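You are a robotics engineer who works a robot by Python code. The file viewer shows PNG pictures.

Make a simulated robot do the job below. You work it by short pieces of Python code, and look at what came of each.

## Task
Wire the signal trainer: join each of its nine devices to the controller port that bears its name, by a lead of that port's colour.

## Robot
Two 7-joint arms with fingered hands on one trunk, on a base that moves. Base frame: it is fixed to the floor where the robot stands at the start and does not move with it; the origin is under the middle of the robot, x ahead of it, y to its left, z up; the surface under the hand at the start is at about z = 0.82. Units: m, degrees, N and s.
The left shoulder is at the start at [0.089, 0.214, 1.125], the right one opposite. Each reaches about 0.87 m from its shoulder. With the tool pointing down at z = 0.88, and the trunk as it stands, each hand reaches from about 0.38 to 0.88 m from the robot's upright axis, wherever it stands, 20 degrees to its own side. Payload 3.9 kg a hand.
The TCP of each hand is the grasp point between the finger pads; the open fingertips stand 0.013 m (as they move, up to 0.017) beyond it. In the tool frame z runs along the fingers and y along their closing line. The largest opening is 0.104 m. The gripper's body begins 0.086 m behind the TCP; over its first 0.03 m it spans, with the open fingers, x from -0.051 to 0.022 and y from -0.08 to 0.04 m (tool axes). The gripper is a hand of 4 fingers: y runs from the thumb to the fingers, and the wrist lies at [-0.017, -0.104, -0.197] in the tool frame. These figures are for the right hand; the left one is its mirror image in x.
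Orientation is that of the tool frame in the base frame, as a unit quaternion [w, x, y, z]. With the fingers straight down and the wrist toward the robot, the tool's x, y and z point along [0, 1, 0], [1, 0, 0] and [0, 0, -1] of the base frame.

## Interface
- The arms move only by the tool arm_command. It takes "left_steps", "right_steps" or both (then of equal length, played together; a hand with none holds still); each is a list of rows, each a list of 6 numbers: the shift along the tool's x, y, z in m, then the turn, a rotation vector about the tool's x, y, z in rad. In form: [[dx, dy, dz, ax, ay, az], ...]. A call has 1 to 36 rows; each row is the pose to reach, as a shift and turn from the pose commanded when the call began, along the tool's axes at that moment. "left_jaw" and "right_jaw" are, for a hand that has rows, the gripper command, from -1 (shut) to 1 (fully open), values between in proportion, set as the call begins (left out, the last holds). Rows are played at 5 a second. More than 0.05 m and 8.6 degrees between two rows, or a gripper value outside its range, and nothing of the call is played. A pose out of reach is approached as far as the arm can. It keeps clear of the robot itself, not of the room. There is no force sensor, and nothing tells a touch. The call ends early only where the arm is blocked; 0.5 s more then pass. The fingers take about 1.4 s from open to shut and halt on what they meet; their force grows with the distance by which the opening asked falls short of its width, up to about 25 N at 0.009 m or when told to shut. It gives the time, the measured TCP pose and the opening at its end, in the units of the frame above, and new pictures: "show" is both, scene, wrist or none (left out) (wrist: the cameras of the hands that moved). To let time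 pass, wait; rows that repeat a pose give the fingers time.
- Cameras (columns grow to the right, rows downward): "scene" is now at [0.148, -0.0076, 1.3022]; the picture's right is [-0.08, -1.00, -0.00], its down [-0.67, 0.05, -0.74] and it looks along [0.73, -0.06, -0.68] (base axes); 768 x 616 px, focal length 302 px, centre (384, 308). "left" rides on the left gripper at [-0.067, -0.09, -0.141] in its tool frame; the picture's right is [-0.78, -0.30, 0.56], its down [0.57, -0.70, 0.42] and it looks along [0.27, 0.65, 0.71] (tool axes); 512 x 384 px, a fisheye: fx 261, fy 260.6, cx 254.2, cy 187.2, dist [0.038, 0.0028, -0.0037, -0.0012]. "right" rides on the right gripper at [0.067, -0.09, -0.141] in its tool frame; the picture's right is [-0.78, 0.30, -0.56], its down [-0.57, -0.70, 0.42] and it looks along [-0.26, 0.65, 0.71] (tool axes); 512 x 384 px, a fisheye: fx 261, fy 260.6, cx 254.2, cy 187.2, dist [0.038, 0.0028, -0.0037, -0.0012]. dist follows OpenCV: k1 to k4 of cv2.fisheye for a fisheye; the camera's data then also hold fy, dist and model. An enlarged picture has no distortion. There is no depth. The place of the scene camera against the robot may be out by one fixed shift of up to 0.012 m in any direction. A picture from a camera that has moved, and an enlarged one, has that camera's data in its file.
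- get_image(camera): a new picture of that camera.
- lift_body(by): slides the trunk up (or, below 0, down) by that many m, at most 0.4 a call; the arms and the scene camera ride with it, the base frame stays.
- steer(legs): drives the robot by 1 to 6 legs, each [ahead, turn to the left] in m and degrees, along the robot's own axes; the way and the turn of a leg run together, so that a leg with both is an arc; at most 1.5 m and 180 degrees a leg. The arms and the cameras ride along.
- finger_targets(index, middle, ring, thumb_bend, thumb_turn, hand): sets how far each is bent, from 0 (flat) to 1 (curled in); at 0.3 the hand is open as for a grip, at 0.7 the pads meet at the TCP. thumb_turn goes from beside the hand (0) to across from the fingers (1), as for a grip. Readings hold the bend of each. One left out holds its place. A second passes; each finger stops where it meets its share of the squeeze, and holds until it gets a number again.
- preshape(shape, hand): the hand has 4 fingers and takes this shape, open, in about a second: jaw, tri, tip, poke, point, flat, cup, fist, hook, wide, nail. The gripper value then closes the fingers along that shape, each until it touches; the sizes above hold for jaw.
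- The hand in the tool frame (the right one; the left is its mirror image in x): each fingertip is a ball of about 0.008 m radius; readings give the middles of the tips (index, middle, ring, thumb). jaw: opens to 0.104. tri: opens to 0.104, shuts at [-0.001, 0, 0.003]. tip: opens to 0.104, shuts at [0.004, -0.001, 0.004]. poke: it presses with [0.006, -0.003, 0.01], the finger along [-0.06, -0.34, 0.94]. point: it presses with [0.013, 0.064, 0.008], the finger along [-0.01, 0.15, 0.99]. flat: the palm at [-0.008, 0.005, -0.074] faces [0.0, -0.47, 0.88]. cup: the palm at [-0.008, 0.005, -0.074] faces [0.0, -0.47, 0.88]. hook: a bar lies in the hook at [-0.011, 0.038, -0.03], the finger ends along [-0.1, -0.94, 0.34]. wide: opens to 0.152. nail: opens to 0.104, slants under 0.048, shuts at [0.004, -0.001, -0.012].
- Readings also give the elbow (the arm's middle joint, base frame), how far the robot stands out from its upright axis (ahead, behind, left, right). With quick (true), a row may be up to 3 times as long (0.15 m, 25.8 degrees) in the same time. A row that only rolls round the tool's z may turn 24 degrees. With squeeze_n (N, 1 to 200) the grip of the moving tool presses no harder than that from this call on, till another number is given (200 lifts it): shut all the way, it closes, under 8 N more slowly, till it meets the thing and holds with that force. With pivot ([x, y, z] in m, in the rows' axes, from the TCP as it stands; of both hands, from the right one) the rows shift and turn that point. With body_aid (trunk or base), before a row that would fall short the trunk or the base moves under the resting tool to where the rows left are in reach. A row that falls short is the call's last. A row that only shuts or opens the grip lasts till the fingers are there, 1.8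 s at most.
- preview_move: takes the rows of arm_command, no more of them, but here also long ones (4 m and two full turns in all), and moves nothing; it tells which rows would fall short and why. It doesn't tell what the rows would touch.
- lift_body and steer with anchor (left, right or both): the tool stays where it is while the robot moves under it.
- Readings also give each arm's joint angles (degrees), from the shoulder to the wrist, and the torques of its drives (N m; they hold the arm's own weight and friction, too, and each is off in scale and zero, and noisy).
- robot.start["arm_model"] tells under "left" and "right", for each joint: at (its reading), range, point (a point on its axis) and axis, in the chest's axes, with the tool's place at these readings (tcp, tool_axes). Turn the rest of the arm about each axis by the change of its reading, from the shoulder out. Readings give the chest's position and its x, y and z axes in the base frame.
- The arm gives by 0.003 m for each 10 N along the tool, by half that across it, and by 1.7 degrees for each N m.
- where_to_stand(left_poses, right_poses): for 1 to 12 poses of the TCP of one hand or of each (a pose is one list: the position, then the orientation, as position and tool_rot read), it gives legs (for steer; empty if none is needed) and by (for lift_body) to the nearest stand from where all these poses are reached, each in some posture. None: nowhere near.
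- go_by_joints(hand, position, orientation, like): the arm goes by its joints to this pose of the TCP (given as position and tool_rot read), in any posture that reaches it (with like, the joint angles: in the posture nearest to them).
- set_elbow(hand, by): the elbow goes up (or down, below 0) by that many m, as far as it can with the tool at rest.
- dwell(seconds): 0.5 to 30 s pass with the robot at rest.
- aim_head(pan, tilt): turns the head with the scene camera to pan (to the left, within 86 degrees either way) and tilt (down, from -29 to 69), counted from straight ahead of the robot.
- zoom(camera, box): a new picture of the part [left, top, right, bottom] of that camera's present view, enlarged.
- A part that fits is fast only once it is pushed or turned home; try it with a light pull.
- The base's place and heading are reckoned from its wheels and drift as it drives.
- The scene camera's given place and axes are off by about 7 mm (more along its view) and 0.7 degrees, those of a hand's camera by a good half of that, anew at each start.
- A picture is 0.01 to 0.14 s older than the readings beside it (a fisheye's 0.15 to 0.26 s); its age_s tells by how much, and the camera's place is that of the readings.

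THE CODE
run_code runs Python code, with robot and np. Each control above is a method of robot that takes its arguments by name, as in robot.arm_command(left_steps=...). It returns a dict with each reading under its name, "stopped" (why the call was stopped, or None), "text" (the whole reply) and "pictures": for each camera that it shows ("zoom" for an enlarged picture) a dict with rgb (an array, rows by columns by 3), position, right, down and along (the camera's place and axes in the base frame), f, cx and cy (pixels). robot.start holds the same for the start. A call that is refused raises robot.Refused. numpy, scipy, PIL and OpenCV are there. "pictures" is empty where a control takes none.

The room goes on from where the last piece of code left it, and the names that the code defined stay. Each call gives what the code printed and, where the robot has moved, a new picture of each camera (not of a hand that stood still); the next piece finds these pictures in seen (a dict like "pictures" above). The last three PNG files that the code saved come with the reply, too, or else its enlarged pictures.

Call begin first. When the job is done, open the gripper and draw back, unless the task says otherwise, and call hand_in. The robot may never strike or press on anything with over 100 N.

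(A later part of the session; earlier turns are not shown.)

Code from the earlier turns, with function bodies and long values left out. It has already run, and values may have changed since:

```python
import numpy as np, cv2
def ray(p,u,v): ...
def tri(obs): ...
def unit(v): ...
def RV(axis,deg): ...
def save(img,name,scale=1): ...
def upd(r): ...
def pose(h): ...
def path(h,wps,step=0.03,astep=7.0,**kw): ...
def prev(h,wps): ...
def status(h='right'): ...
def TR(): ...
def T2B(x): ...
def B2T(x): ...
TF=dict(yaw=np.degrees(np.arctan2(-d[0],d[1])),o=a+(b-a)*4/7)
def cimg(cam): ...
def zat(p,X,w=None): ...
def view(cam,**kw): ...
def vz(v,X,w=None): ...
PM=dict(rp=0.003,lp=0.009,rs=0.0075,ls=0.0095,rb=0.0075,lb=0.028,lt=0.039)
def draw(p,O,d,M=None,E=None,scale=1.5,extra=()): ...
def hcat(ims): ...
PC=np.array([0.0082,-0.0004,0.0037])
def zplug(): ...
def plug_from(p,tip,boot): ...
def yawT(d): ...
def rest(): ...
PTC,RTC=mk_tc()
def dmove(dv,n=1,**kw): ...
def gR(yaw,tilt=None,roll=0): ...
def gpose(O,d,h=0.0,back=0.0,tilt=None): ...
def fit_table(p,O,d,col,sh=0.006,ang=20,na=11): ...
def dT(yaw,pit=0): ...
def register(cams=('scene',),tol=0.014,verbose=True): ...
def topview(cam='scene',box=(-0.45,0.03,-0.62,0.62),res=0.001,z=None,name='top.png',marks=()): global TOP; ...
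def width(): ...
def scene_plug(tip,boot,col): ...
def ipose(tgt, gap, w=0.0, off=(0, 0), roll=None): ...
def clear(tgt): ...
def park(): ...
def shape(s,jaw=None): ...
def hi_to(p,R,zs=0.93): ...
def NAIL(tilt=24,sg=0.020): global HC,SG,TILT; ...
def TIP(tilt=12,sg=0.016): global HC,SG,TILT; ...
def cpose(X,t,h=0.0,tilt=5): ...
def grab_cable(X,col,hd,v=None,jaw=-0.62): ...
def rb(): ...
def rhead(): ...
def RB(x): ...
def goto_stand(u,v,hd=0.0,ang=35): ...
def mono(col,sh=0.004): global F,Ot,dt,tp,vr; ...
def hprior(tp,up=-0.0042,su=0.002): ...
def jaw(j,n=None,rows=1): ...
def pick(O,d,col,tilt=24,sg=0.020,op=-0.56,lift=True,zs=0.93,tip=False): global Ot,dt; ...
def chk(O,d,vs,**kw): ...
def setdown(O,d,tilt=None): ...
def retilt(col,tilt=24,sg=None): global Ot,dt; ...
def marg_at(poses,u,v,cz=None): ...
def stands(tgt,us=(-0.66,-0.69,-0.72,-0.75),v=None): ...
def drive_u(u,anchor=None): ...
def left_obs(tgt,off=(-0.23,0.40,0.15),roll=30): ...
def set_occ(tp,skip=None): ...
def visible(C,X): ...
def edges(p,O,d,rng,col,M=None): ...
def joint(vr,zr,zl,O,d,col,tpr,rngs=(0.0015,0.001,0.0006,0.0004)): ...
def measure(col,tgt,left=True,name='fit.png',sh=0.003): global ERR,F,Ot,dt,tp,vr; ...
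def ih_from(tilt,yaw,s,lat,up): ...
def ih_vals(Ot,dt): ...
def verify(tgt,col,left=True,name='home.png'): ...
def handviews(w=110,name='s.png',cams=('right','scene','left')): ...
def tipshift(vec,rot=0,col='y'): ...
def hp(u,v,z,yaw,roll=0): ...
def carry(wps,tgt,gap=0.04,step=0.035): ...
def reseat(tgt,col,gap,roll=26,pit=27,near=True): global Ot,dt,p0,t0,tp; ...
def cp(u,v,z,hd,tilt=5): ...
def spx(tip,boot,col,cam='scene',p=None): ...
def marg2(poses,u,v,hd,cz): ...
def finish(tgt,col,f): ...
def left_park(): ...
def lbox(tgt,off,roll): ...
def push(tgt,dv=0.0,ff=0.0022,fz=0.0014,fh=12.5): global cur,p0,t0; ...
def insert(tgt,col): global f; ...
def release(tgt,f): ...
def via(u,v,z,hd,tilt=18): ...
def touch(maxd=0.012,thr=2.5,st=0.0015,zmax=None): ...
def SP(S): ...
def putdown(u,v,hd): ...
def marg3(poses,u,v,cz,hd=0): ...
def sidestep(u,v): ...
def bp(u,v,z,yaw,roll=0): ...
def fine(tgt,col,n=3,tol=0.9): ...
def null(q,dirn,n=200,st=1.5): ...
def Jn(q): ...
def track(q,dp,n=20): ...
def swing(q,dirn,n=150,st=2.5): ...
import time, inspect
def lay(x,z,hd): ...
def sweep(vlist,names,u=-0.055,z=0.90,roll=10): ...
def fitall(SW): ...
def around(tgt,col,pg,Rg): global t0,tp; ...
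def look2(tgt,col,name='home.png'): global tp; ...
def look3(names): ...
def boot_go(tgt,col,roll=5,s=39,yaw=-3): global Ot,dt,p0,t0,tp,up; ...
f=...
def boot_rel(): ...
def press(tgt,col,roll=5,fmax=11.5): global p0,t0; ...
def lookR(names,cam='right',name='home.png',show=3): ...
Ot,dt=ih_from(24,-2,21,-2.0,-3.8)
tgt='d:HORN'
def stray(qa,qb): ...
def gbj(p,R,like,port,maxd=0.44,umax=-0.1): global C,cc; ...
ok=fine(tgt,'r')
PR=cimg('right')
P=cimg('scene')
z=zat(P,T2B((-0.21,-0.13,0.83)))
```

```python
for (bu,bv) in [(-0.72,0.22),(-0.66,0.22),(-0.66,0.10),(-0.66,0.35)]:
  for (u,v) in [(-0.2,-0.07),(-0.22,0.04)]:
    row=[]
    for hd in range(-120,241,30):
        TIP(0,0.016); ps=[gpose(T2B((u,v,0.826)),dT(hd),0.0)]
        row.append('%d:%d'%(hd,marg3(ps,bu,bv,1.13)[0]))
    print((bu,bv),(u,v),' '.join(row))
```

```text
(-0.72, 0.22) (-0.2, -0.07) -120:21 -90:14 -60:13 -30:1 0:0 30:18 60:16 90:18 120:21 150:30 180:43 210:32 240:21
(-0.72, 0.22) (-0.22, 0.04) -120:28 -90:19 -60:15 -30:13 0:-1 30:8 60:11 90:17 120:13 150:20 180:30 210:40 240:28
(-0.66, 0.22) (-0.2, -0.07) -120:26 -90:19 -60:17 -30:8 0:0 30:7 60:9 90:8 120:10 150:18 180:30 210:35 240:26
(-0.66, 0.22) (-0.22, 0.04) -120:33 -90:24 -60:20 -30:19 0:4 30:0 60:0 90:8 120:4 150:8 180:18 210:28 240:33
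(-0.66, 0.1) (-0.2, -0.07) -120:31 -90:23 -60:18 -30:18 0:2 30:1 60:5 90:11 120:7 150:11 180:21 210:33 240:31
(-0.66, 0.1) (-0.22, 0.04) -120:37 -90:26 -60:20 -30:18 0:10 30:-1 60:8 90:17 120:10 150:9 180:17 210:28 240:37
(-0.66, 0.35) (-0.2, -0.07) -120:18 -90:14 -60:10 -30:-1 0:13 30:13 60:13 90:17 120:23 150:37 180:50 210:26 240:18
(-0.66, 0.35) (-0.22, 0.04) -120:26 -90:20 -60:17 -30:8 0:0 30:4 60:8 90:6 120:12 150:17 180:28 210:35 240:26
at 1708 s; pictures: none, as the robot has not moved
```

```python
upd(robot.lift_body(by=-0.10)); rest(); status()
topview(box=(-0.42,0.02,-0.55,0.45),res=0.0008)
oy=scene_plug((673,288),(624,255),'y'); O,d=oy[0],oy[1]
TIP(5,0.009)
wp=[(T2B((-0.24,-0.15,1.0)),gR(TF['yaw']+120,8)),(T2B((-0.24,-0.10,0.97)),gR(TF['yaw']+180,5)),gpose(O,d,0.10)]
print(prev('right',wp+[gpose(O,d,0)])[:300])
```

```text
right p [0.5213, -0.4633, 0.9787] q [-0.106, 0.925, 0.329, 0.16] w 0.0245 J [39.2, 131.9, -60.5, 118.8, 111.6, -26.9, 46.3] elbow [0.1192, -0.2812, 1.2944] chest [0.2115, 0.1705, 1.1271]
scene plug [-0.2071 -0.0793  0.8259] (-120.0, -3.3) 65 83 90
every row is in reach
right fingertips at the last pose, as now bent (base frame): [[0.617, -0.242, 0.845], [0.649, -0.251, 0.878], [0.667, -0.244, 0.884], [0.643, -0.272, 0.846]]
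at 1710 s; pictures: scene, right, left, top.png
```

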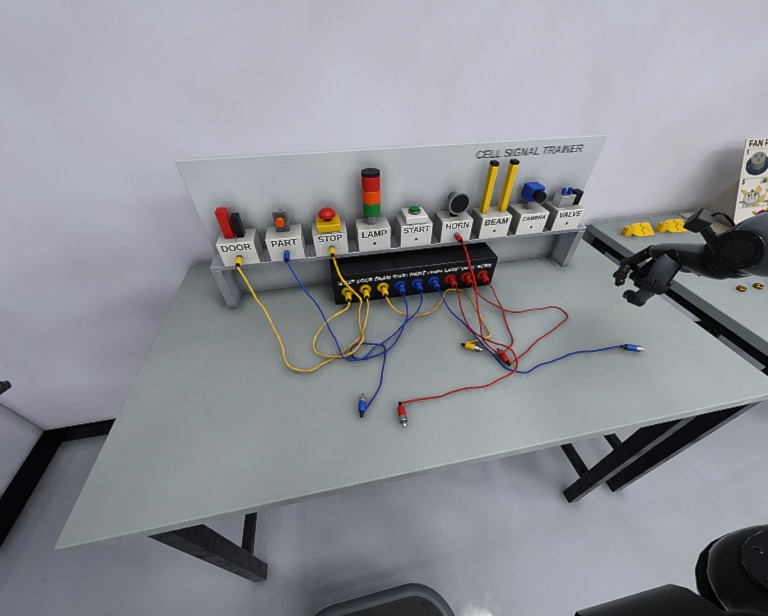

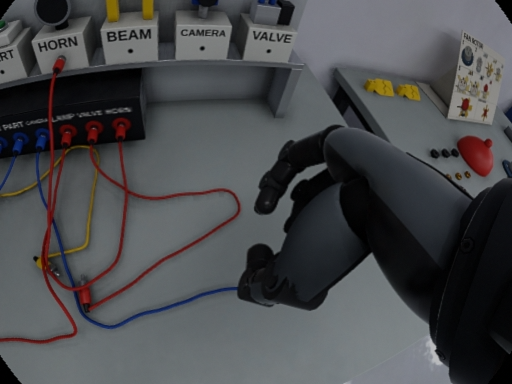

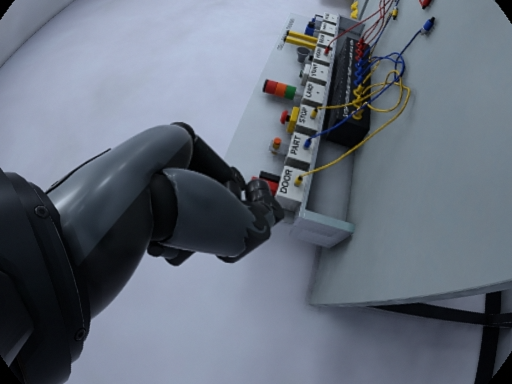

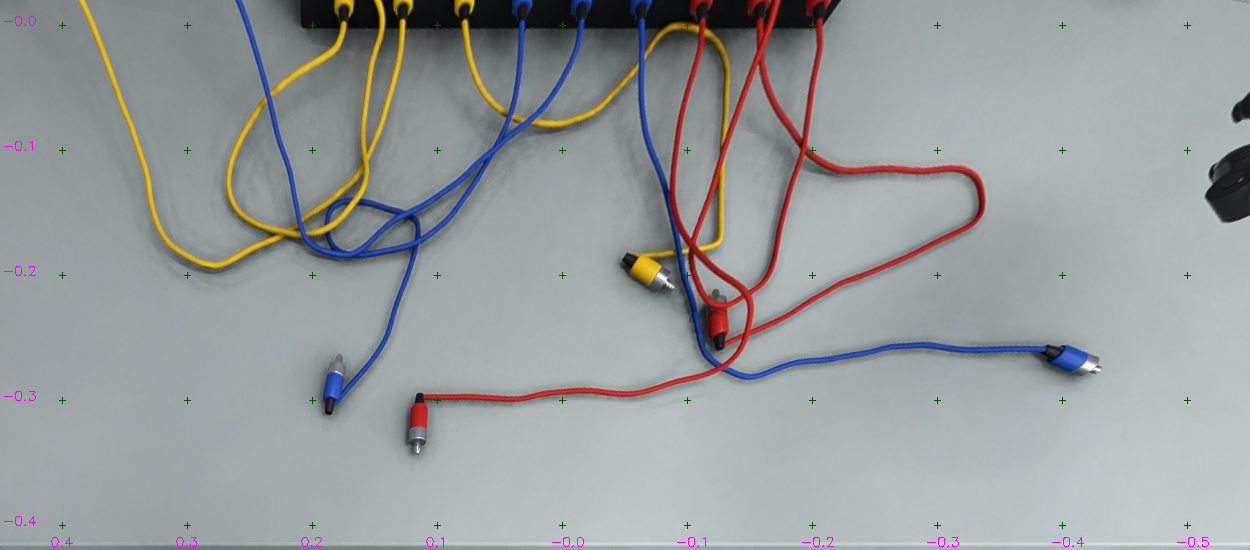

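```python
p,R=gpose(O,d,0.0)
for nm,x in [('wrist',[-0.017,-0.104,-0.197]),('cam',PTC),('body',[-0.015,-0.08,-0.1]),('body2',[-0.015,-0.05,-0.14])]: print(nm,B2T(p+R@np.array(x)).round(3))
gbj(*wp[0],[20,60,-30,115,30,-80,40],np.array([-0.2,-0.2,1.0]),maxd=0.5,umax=-0.15)
print(prev('right',wp[1:]+[gpose(O,d,0)])[:100])
path('right',wp[1:],step=0.03,astep=8); shape('tip',-0.64); rest(); status()
```

```text
wrist [-0.102 -0.117  1.028]
cam [-0.174 -0.174  0.98 ]
body [-0.127 -0.108  0.932]
body2 [-0.145 -0.084  0.972]
[-17.  83.  30. 124.  92. -68.  15.] 0.0 [-0.25 -0.3   0.94] [-0.21 -0.1   1.  ] maxd 0.11
right p [0.5716, -0.3217, 1.0006] q [-0.055, 0.711, 0.7, 0.044] w 0.0245 J [-16.1, 83.3, 30.2, 124.1, 92.3, -68.7, 15.3] elbow [0.132, -0.3373, 1.1015] chest [0.2118, 0.1693, 1.1216]
40.4
every row is in reach
right fingertips at the last pose, as now bent (base frame): [[0.618, -0.24, 0
right p [0.633, -0.2514, 0.9333] q [-0.043, -0.248, 0.968, -0.009] w 0.0188 J [57.7, 63.7, -40.8, 84.2, 118.4, -114.0, -92.3] elbow [0.361, -0.3288, 1.0959] chest [0.2117, 0.1692, 1.1167]
at 1721 s; pictures: scene, right
```

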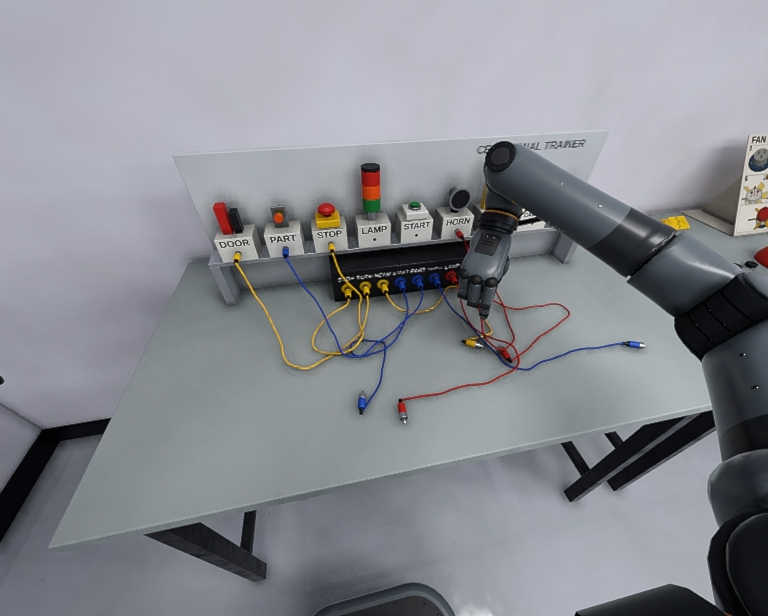

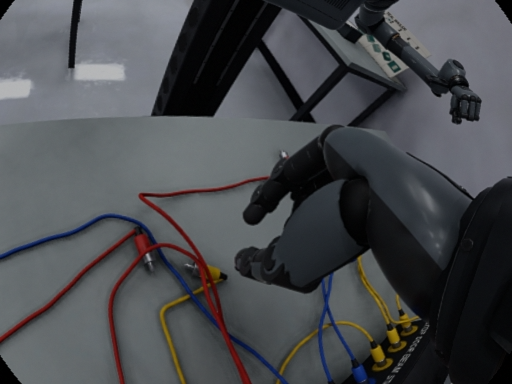

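```python
res=pick(O,d,'y',tilt=5,sg=0.009,op=-0.63,tip=True,lift=False); print(res, width()); status()
```

```text
hover e [0. 0. 0. 0. 0. 0.] 0 plug [-0.2077 -0.0782  0.8258] (-123.0, -0.7) 42 53 53 moved [-0.3  1.2 -0.1]
touch [-0.2015 -0.0726  0.8323] [ 0.8  0.6 -3.8] above axis 6.3
shut 23.5
inhand tilt 9.6 yaw -13.7 s 7.4 lat -3.4 up -7.9 19 34 [38] w 22.6 BAD
False 22.6
right p [0.6327, -0.2558, 0.8358] q [-0.043, -0.225, 0.973, -0.01] w 0.0001 J [53.6, 61.7, -50.3, 81.0, 113.8, -102.6, -99.3] elbow [0.3613, -0.3248, 1.0725] chest [0.2105, 0.169, 1.1227]
at 1730 s; pictures: scene, right, pick.png
```

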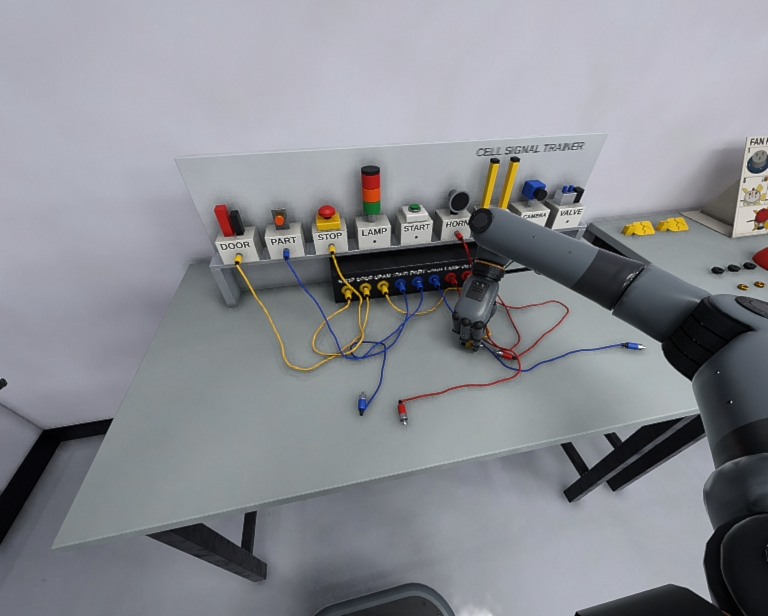

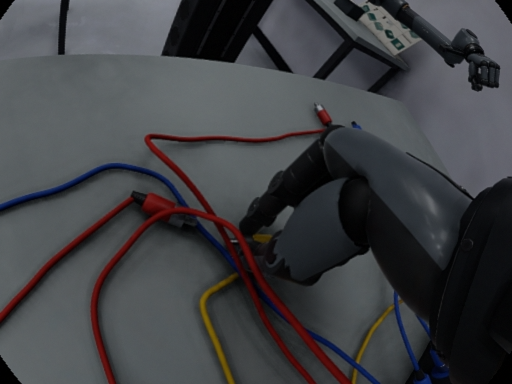

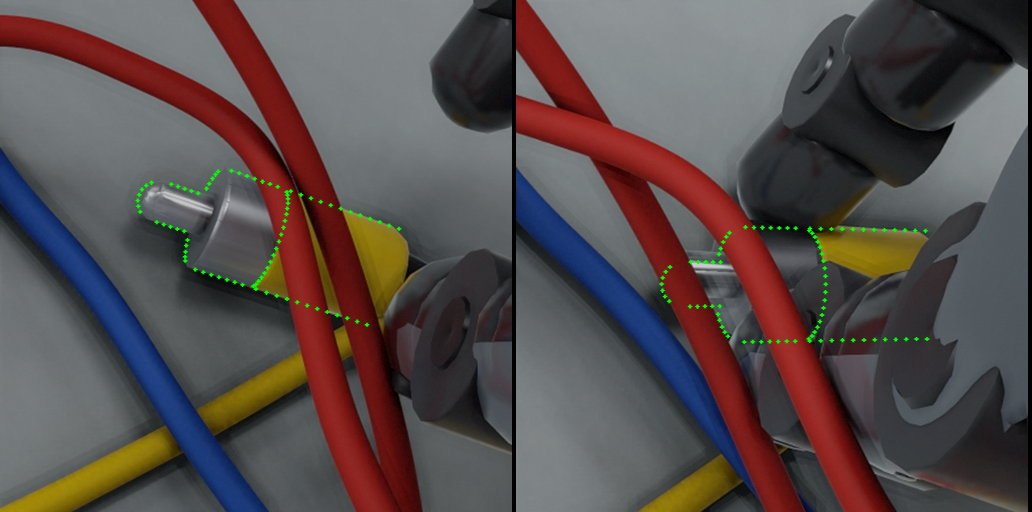

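```python
p,R=pose('right'); c=p+R@PC
def slide(vec,rot,dz=0.0):
    p,R=pose('right'); c=p+R@PC; Rn=RV([0,0,1],rot)@R; v=TR()@np.array([vec[0],vec[1],dz])
    wp=[(c+v-Rn@PC,Rn)]; t=prev('right',wp)
    if not t.startswith('every'): print(t[:200]); return
    path('right',wp,step=0.007,astep=4); rest(); print('w',width())
slide((-0.012,0.05),-25,0.001)
handviews(cams=('right','scene'))
```

```text
w 22.3
at 1733 s; pictures: scene, right, s.png
```

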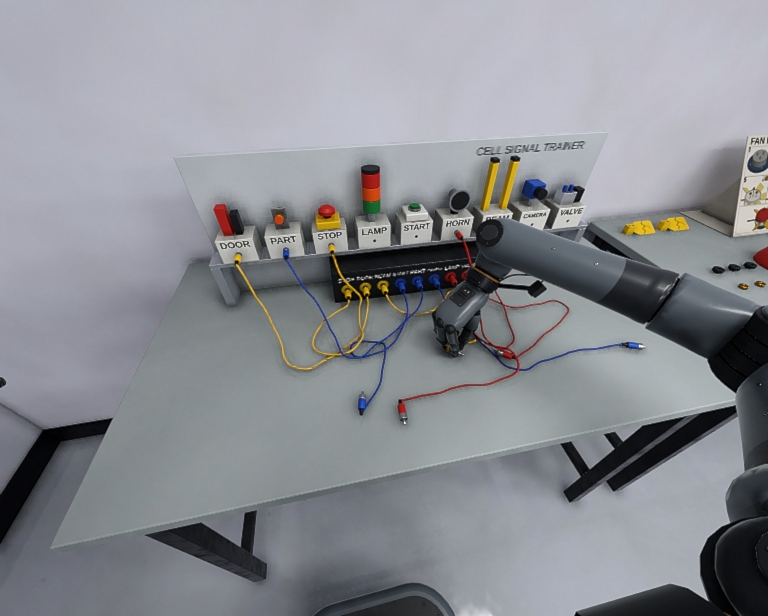

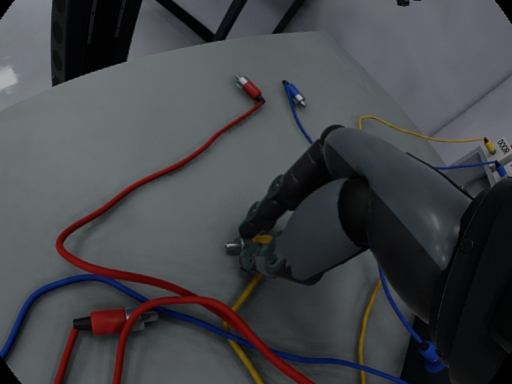

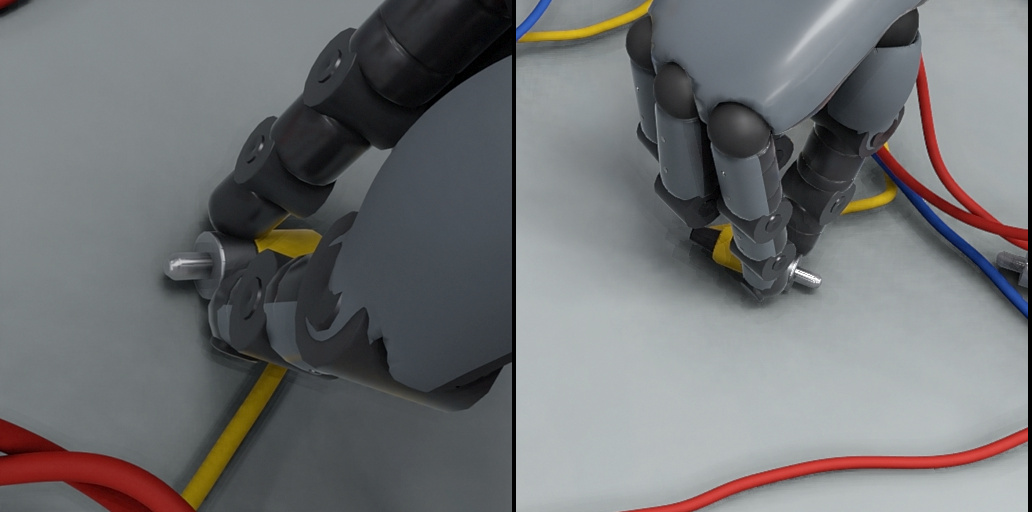

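```python
slide((-0.01,0.045),-55); slide((-0.008,0.03),-70)
p,R=pose('right'); O=p+R@Ot; d=R@dt; d[2]=0; d=unit(d); O[2]=zplug()
jaw(-0.56); dmove([0,0,0.012],2); dmove(np.array([0,0,0.03])-d*0.025,2); rest(); status()
vr=view('right'); z=vz(vr,O-d*0.01); F=fit_table(z,O,d,'y',0.009,25,11); print('now',B2T(F['O']),yawT(F['d']),F['inl'],F['n'],round(F['s']))
save(draw(z,F['O'],F['d'],scale=1),'pick.png'); O,d=F['O'],F['d']
```

```text
w 19.4
w 12.9
right p [0.6261, -0.1553, 0.8775] q [-0.027, 0.883, 0.467, 0.038] w 0.0244 J [29.7, 76.8, -46.9, 141.1, 33.4, -80.7, 92.6] elbow [0.2506, -0.3503, 1.0724] chest [0.2126, 0.1696, 1.1232]
now [-0.2293  0.0495  0.826 ] (116.9, -8.7) 15 41 41
at 1744 s; pictures: scene, right, pick.png
```

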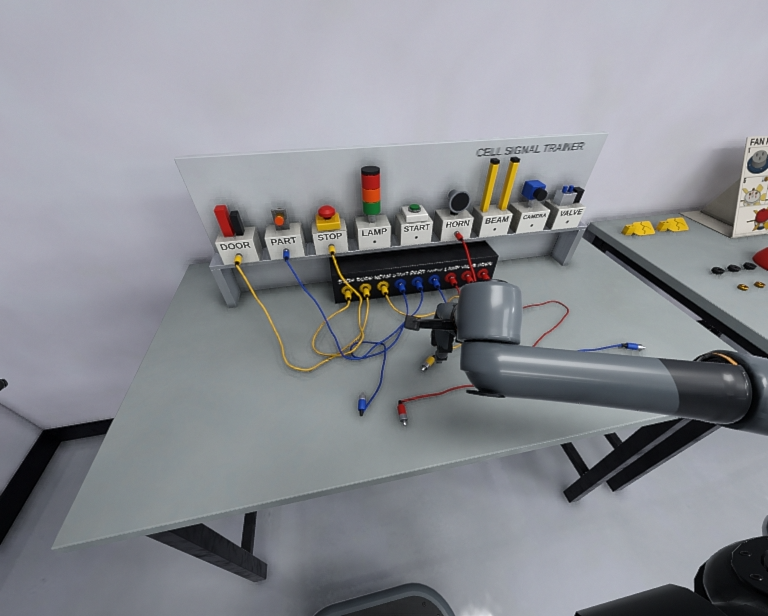

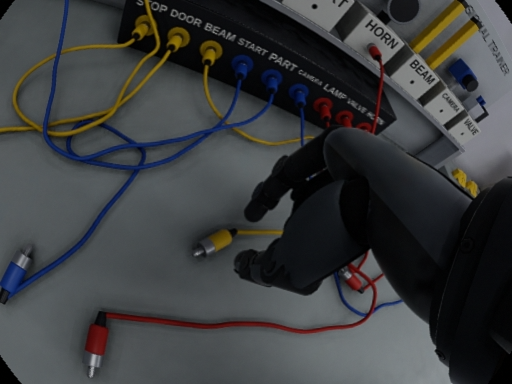

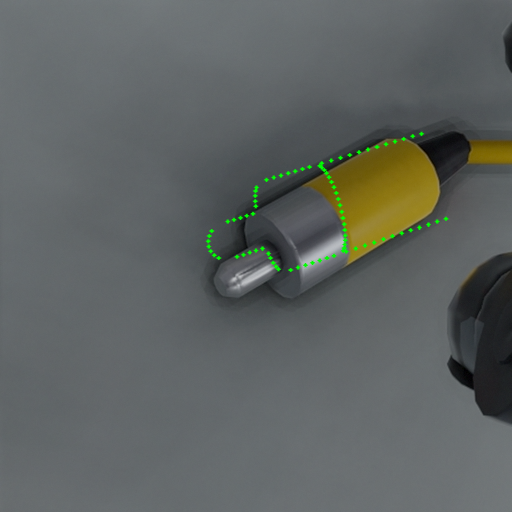

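```python
O,d=plug_from(z,(222,288),(468,146)); F=fit_table(z,O,d,'y',0.006,15,11); O,d=F['O'],F['d']; print(B2T(O),yawT(d),F['inl'],F['n'])
P=cimg('scene'); zs=zat(P,T2B((0.065,-0.2,1.10)))
ZB=zs
im=zs['rgb'].copy(); save(hcat([im[:616],cv2.resize(PR['rgb'][:154,:160],None,fx=4,fy=4,interpolation=cv2.INTER_CUBIC)]),'s.png')
```

```text
[-0.2336  0.0487  0.826 ] (130.3, 0.2) 83 84
at 1744 s; pictures: s.png
```

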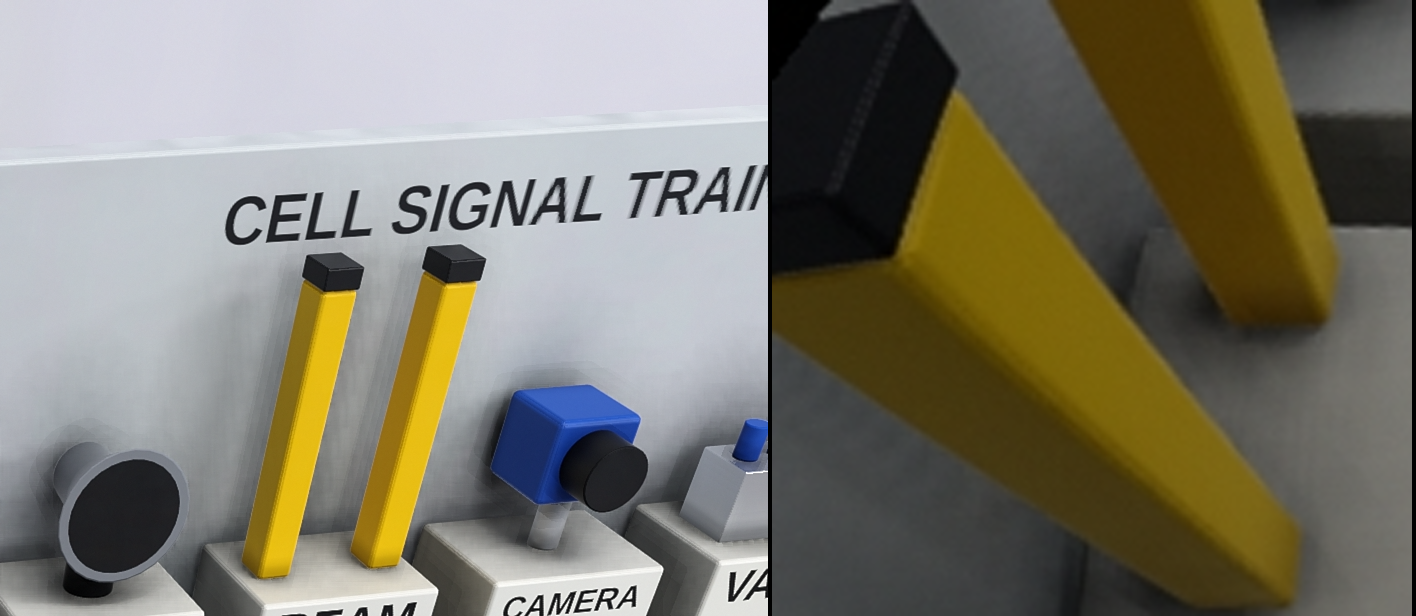

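```python
def t2(a,b): 
    X=tri([(ZB,a),(PR,((b[0]-772)/4,b[1]/4))]); return X
for nm,a,b in [('Lpost top front-left',(328,268),(832,197)),('Lpost top front-right',(364,265),(908,2)),('L base front-left',(259,578),(1290,607)),('R base front-left',(371,568),(1326,323))]:
    X=t2(a,b); X=X[0] if isinstance(X,tuple) else X; print(nm,B2T(X).round(4))
def onu(p,px,u):
    o,dd=ray(p,px) if isinstance(ray(p,px),tuple) else (np.array(p['position']),ray(p,px)); o=B2T(o); dd=TR().T@dd; return (o+dd*(u-o[0])/dd[0]).round(4)
print('R top',onu(ZB,(451,259),0.061),onu(ZB,(486,257),0.061))
```

```text
Traceback (most recent call last):
  File "code248", line 4, in <module>
    X=t2(a,b); X=X[0] if isinstance(X,tuple) else X; print(nm,B2T(X).round(4))
  File "code248", line 2, in t2
    X=tri([(ZB,a),(PR,((b[0]-772)/4,b[1]/4))]); return X
ValueError: not enough values to unpack (expected 3, got 2)
at 1744 s; pictures: none, as the robot has not moved
```

```python
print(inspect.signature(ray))
def rr(p,px):
    r_=ray(p,*px) if len(inspect.signature(ray).parameters)>=3 else ray(p,px)
    return r_ if isinstance(r_,tuple) else (np.array(p['position']),r_)
def t2(a,b):
    A=np.zeros((3,3)); bb=np.zeros(3)
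    for p,px in [(ZB,a),(PR,((b[0]-772)/4,b[1]/4))]:
        o,dd=rr(p,px); dd=unit(dd); M=np.eye(3)-np.outer(dd,dd); A+=M; bb+=M@o
    return np.linalg.solve(A,bb)
for nm,a,b in [('Lpost top front-left',(328,268),(832,197)),('Lpost top front-right',(364,265),(908,2)),('L base front-left',(259,578),(1290,607)),('R base front-left',(371,568),(1326,323))]:
    print(nm,B2T(t2(a,b)).round(4))
def onu(p,px,u):
    o,dd=rr(p,px); o=B2T(o); dd=TR().T@dd; return (o+dd*(u-o[0])/dd[0]).round(4)
print('R top',onu(ZB,(451,259),0.061),onu(ZB,(486,257),0.061))
```

```text
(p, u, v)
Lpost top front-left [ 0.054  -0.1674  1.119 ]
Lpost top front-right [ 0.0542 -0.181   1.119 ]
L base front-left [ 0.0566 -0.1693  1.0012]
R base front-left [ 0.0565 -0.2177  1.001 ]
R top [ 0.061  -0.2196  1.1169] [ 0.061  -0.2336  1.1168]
at 1744 s; pictures: none, as the robot has not moved
```

```python
tgt='d:BEAM'; MINP=22
shape('nail',-0.56)
for tl in (24,30,34):
    NAIL(tl,0.0205); Ot,dt=ih_from(tl-2,-6,20,-3,-4)
    t=prev('right',[gpose(O,d,0.05),gpose(O,d,0.0)]); print(tl,t[:22],t[-125:])
    for ROLL in (15,22,29):
        ps=[ipose(tgt,0.07),ipose(tgt,0.04),ipose(tgt,-0.02,1)]; p,R=ipose(tgt,-PM['lp'],1)
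        print('   ',ROLL,[(cz,round(marg3(ps,*rb()[:2],cz)[0])) for cz in (1.13,1.22)],B2T(p+R@PTC).round(3))
```

```text
24 every row is in reach
 ose, as now bent (base frame): [[0.659, -0.144, 0.828], [0.646, -0.179, 0.853], [0.646, -0.2, 0.853], [0.622, -0.159, 0.829]]
    15 [(1.13, 22), (1.22, 23)] [ 0.055 -0.175  1.13 ]
    22 [(1.13, 23), (1.22, 26)] [ 0.055 -0.195  1.132]
    29 [(1.13, 26), (1.22, 29)] [ 0.055 -0.216  1.132]
30 every row is in reach
 ose, as now bent (base frame): [[0.659, -0.144, 0.828], [0.646, -0.181, 0.85], [0.647, -0.202, 0.848], [0.622, -0.159, 0.83]]
    15 [(1.13, 19), (1.22, 22)] [ 0.039 -0.174  1.133]
    22 [(1.13, 22), (1.22, 23)] [ 0.039 -0.194  1.135]
    29 [(1.13, 25), (1.22, 24)] [ 0.039 -0.215  1.135]
34 every row is in reach
 se, as now bent (base frame): [[0.659, -0.144, 0.828], [0.647, -0.182, 0.848], [0.648, -0.203, 0.845], [0.622, -0.159, 0.83]]
    15 [(1.13, 17), (1.22, 16)] [ 0.028 -0.173  1.134]
    22 [(1.13, 20), (1.22, 21)] [ 0.028 -0.194  1.136]
    29 [(1.13, 20), (1.22, 23)] [ 0.028 -0.215  1.136]
at 1747 s; pictures: scene
```

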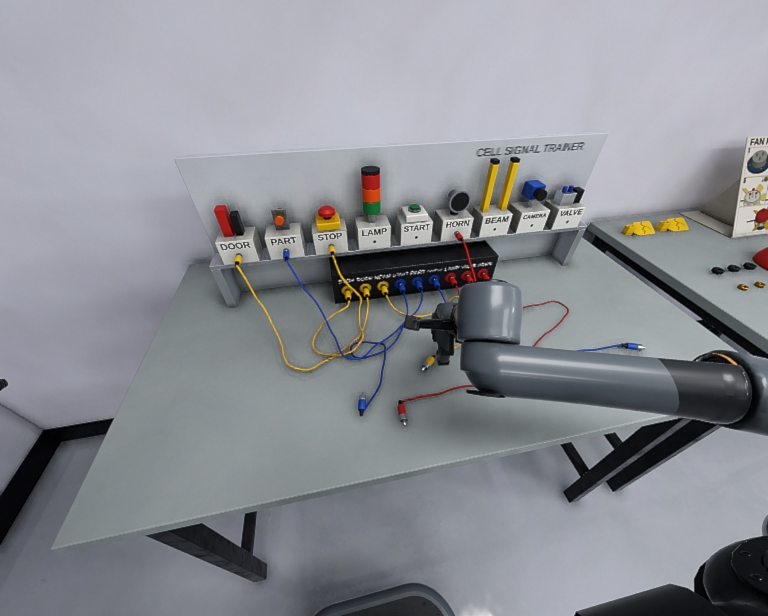

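```python
res=pick(O,d,'y',tilt=32,sg=0.021); print(res,width()); status()
```

```text
hover e [-0.1  0.   0.1 -0.1 -0.3 -0.1] 1 plug [-0.2339  0.0492  0.8258] (130.3, 0.1) 65 68 84 moved [-0.1  0.5 -0.2]
touch [-0.22    0.0315  0.8317] [ 2.1  0.4 -5.1] above axis 5.7
shut 25.6
inhand tilt 30.1 yaw -1.6 s 21.6 lat -2.7 up -7.5 58 64 [78] w 25.3 
True 25.3
right p [0.6379, -0.1488, 0.8324] q [-0.248, 0.622, 0.733, 0.117] w 0.0055 J [22.5, 74.6, -32.6, 117.6, 94.2, -51.1, 18.7] elbow [0.2409, -0.3462, 1.0524] chest [0.2119, 0.1697, 1.1228]
at 1758 s; pictures: scene, right, pick.png
```

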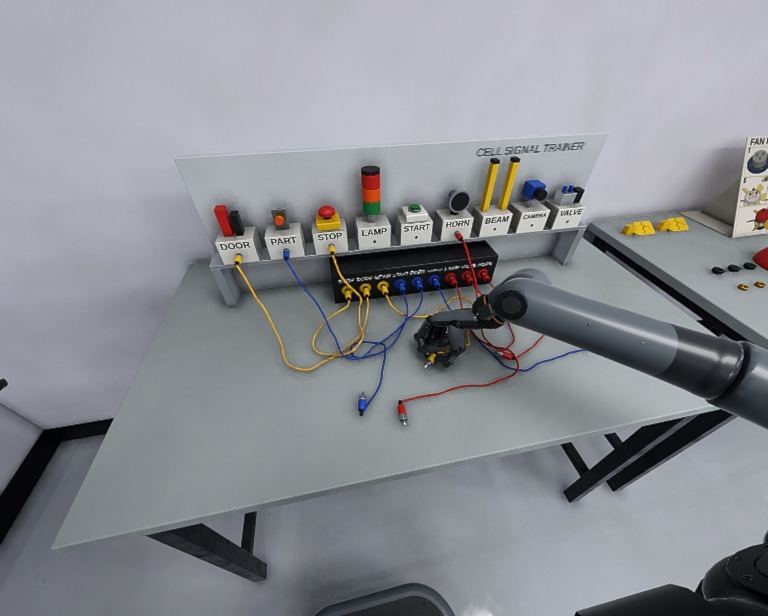

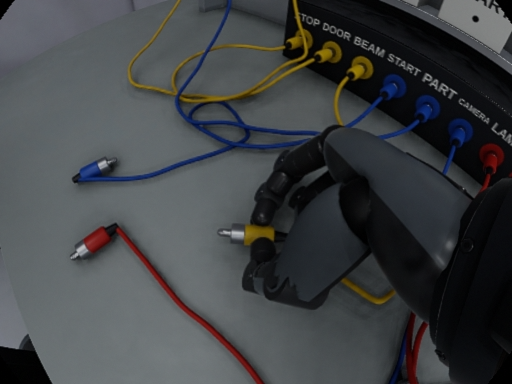

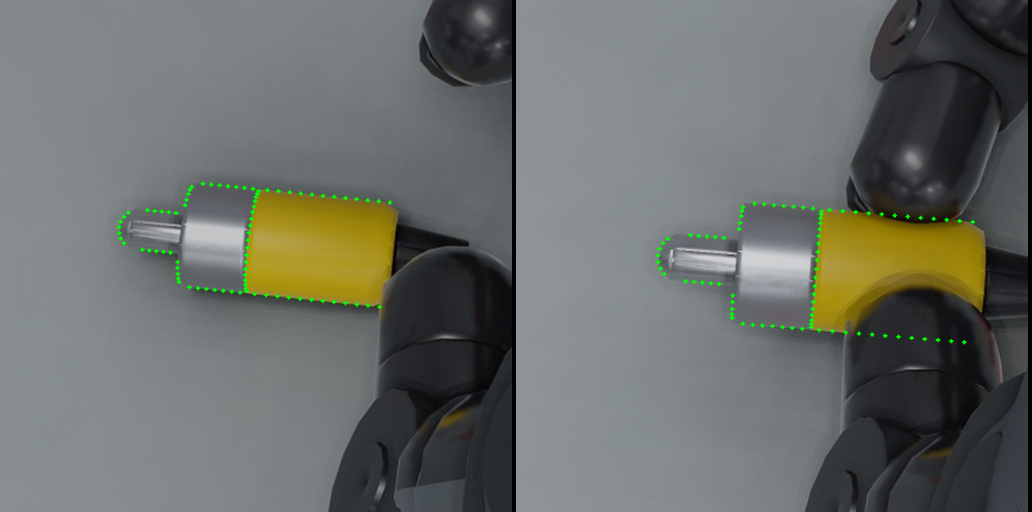

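```python
p,R=pose('right'); O=p+R@Ot; d=R@dt; d[2]=0; d=unit(d)
setdown(O,d)
ok=retilt('y',28,0.021); print(ok,width())
```

```text
setdown [-0.2206  0.0333  0.8319] [ 2.4  0.9 -3.9]
touch [ 1.4 -0.5 -4.7] above axis 2.9
inhand tilt 28.1 yaw -6.0 s 20.6 lat -1.6 up -4.2 55 68 [78] w 23.3 
True 23.3
at 1771 s; pictures: scene, right, pick.png
```

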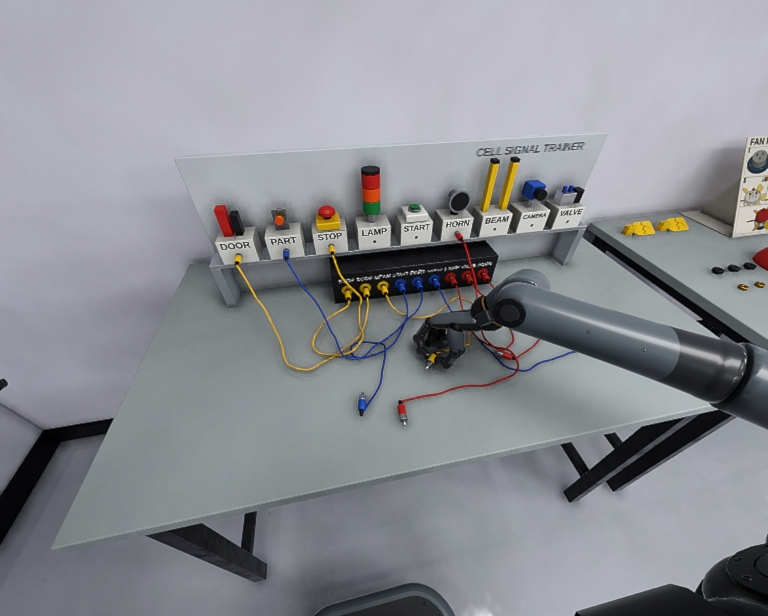

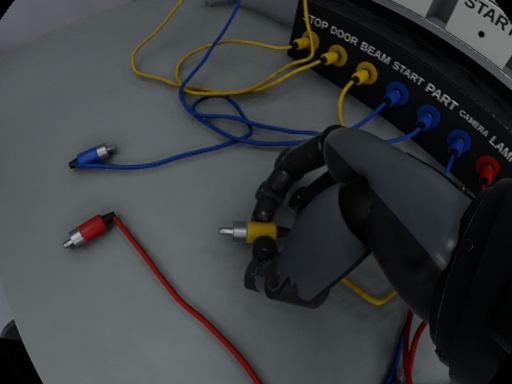

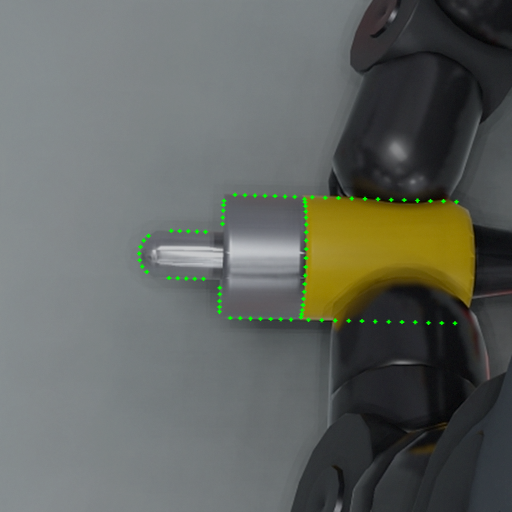

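```python
wp=[hp(-0.24,0.08,0.90,125),hp(-0.23,0.09,1.00,105),hp(-0.20,0.07,1.10,70)]
print(prev('right',wp)[:100])
path('right',wp,step=0.02,astep=6); rest(); print(width()); status()
```

```text
every row is in reach
right fingertips at the last pose, as now bent (base frame): [[0.669, -0.143, 
23.3
right p [0.6614, -0.1347, 1.09] q [-0.124, 0.93, 0.277, 0.208] w 0.0066 J [53.0, 80.9, -27.4, 139.6, 69.7, -92.4, 117.1] elbow [0.2855, -0.3525, 1.142] chest [0.2112, 0.1688, 1.1195]
at 1775 s; pictures: scene, right
```

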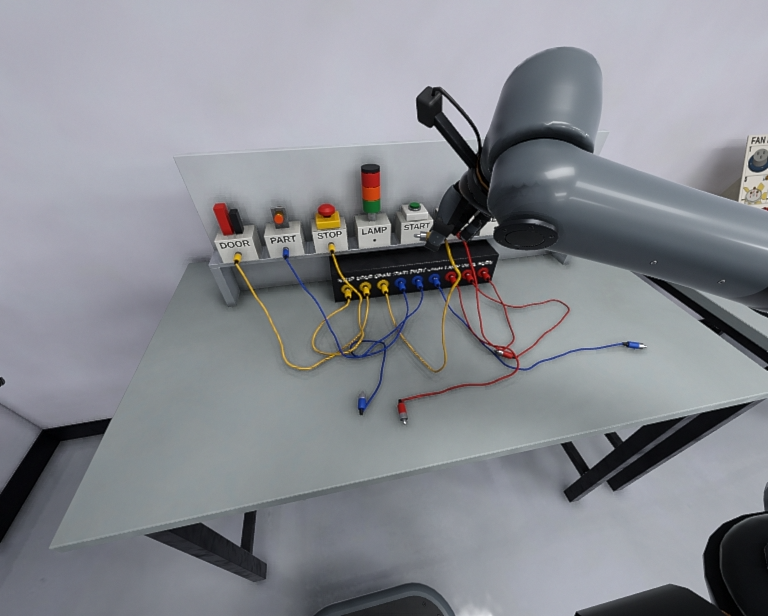

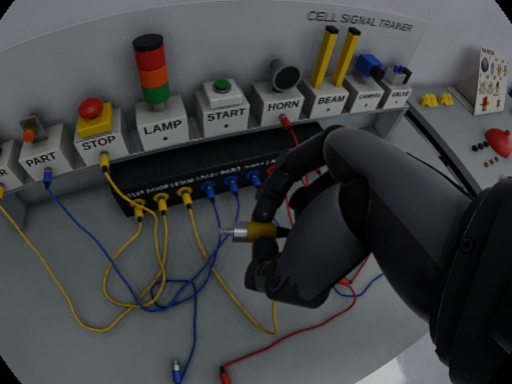

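```python
ROLL=23; MINP=29
wp=[hp(-0.11,0.04,1.06,45,8),hp(-0.085,-0.09,1.04,18,18),hp(-0.07,-0.19,1.00,4,22)]
print(prev('right',wp)[:100])
path('right',wp,step=0.025,astep=6); rest(); status()
upd(robot.lift_body(by=0.07,anchor='right')); rest(); status(); register(('scene',))
path('right',[ipose(tgt,0.045)],step=0.015); rest(); print(width())
lbox(tgt,(-0.23,0.40,0.15),35)
print(left_obs(tgt,off=(-0.23,0.40,0.15),roll=35)); rest()
measure('y',tgt); clear(tgt)
```

```text
every row is in reach
right fingertips at the last pose, as now bent (base frame): [[0.7, -0.415, 1.
right p [0.7044, -0.4008, 0.9921] q [-0.172, 0.905, -0.318, 0.224] w 0.0066 J [49.3, 75.3, -35.2, 98.1, 67.7, -99.7, 146.0] elbow [0.3036, -0.3492, 1.1104] chest [0.2122, 0.1705, 1.1219]
right p [0.705, -0.4006, 0.9906] q [-0.172, 0.905, -0.318, 0.224] w 0.0066 J [43.7, 74.3, -39.0, 98.8, 64.1, -92.0, 148.3] elbow [0.2966, -0.3502, 1.1605] chest [0.2108, 0.1694, 1.1902]
reg [3] [0.  0.1 0.2] cost 0.0 robot [-0.7187  0.2199] 0.3
23.7
left box [-0.15   0.068  1.049] [0.002 0.215 1.219] tcp [-0.041  0.114  1.078]
True
tilt 25.0 yaw -6.2 s 20.6 lat -1.6 up -4.0 | R (61, 74) L (30, 46) lm 1 2 e [-0.9 -0.2 -0.9] k -0.6% | tip [-45.27  -0.18   2.33] dir (-1.3, 3.4)
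cam at home [ 0.0358 -0.1961  1.1362] ik (array([ 63.8016,  53.0528, -55.7349,  57.9233,  61.6665, -82.5564, 139.615 ]), np.float64(6.924855978520628e-06))
at 1789 s; pictures: scene, right, left, fit.png
```

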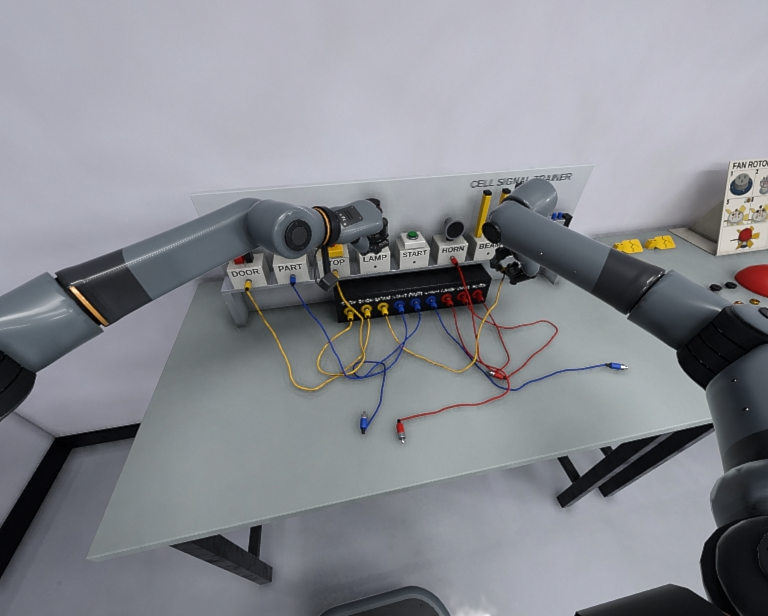

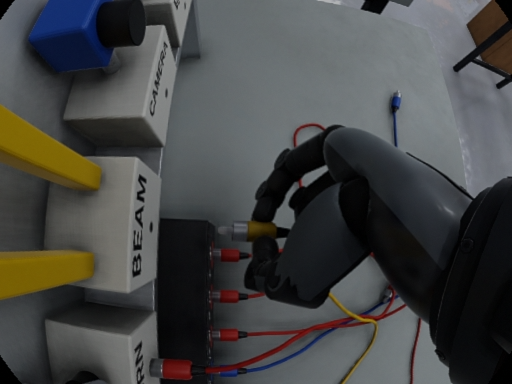

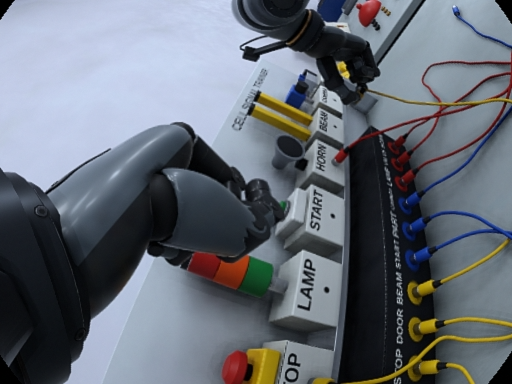

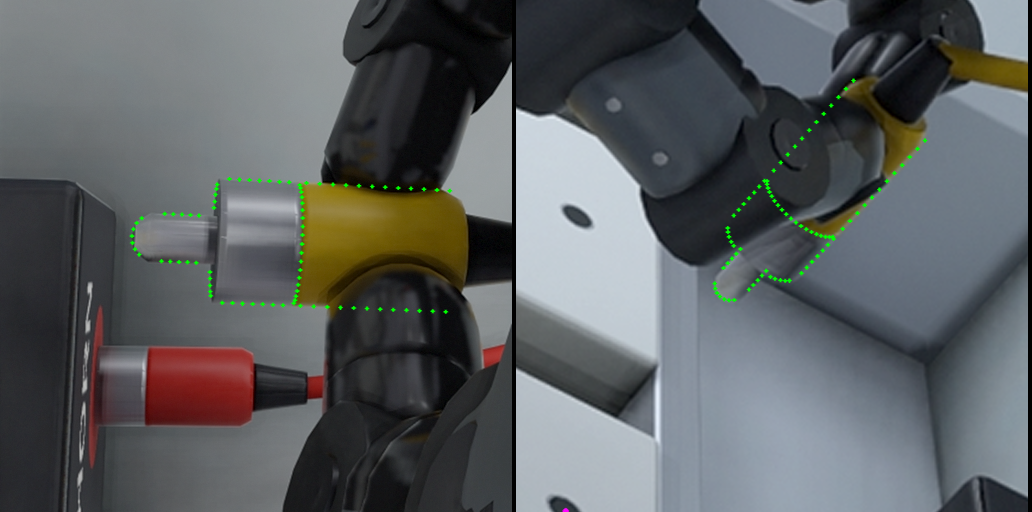

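```python
ok=fine(tgt,'y'); print(ok)
P=cimg('left'); p,R=pose('right'); z=zat(P,p+R@PTC,110); save(z['rgb'],'s.png')
```

```text
tilt 25.4 yaw -6.0 s 20.6 lat -1.6 up -4.0 | R (57, 67) L (37, 45) lm 0 2 e [ 0.9 -0.6 -0.2] k 0.2% | tip [-2.8  -1.27 -0.12] dir (-1.7, 3.7)
tilt 25.3 yaw -6.0 s 20.6 lat -1.6 up -4.0 | R (61, 66) L (35, 45) lm 0 2 e [-0.3  0.1 -0.2] k 0.1% | tip [-3.27  1.08  0.45] dir (-1.1, 3.3)
tilt 25.2 yaw -6.0 s 20.6 lat -1.7 up -3.9 | R (57, 66) L (36, 44) lm 0 2 e [-0.1 -0.4 -0.6] k 0.1% | tip [-3.16 -0.15 -0.01] dir (-1.8, 3.3)
True
at 1793 s; pictures: scene, right, fit.png, s.png
```

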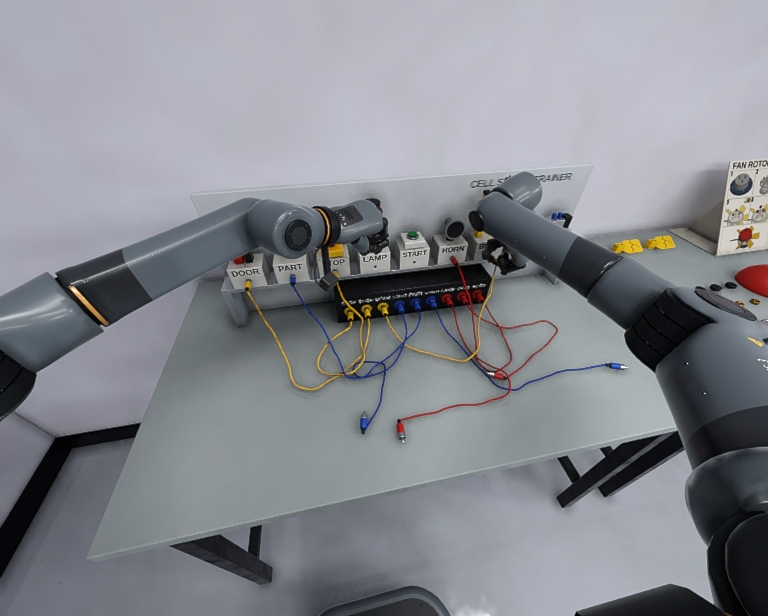

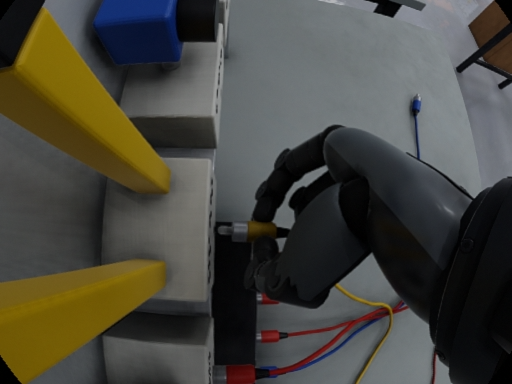

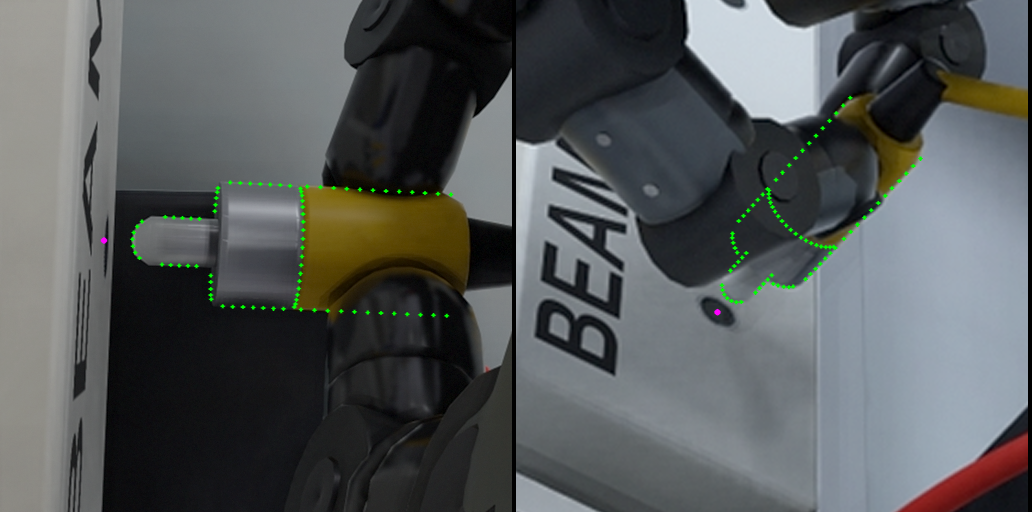

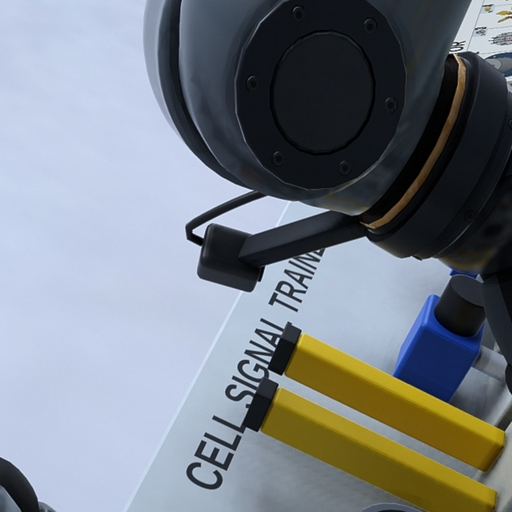

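```python
insert(tgt,'y')
```

```text
0.5:-0.0(4|2.0,0.4) -1.5:0.9(6|0.7,-0.6) -3.5:2.8(6|0.5,-0.3) -5.5:3.8(6|2.0,-1.0) -7.5:2.8(8|2.4,-0.4) -9.5:5.9(10|1.3,0.2) -11.5:5.4(10|0.9,1.1) -13.5:7.8(11|0.2,0.6) -15.5:6.8(16|1.4,0.2) -17.0:8.7(16|1.4,0.1) -18.3:9.6(16|1.3,0.0) -19.6:12.1(14|1.2,1.2) -20.9:11.2(17|1.1,-0.3) -22.0:11.7(18|0.1,-0.6) -23.2:13.2(19|0.1,-0.5)
F [13.2  0.2  3.5] fb [-0.9 -0.5]
at 1802 s; pictures: scene, right, home.png
```

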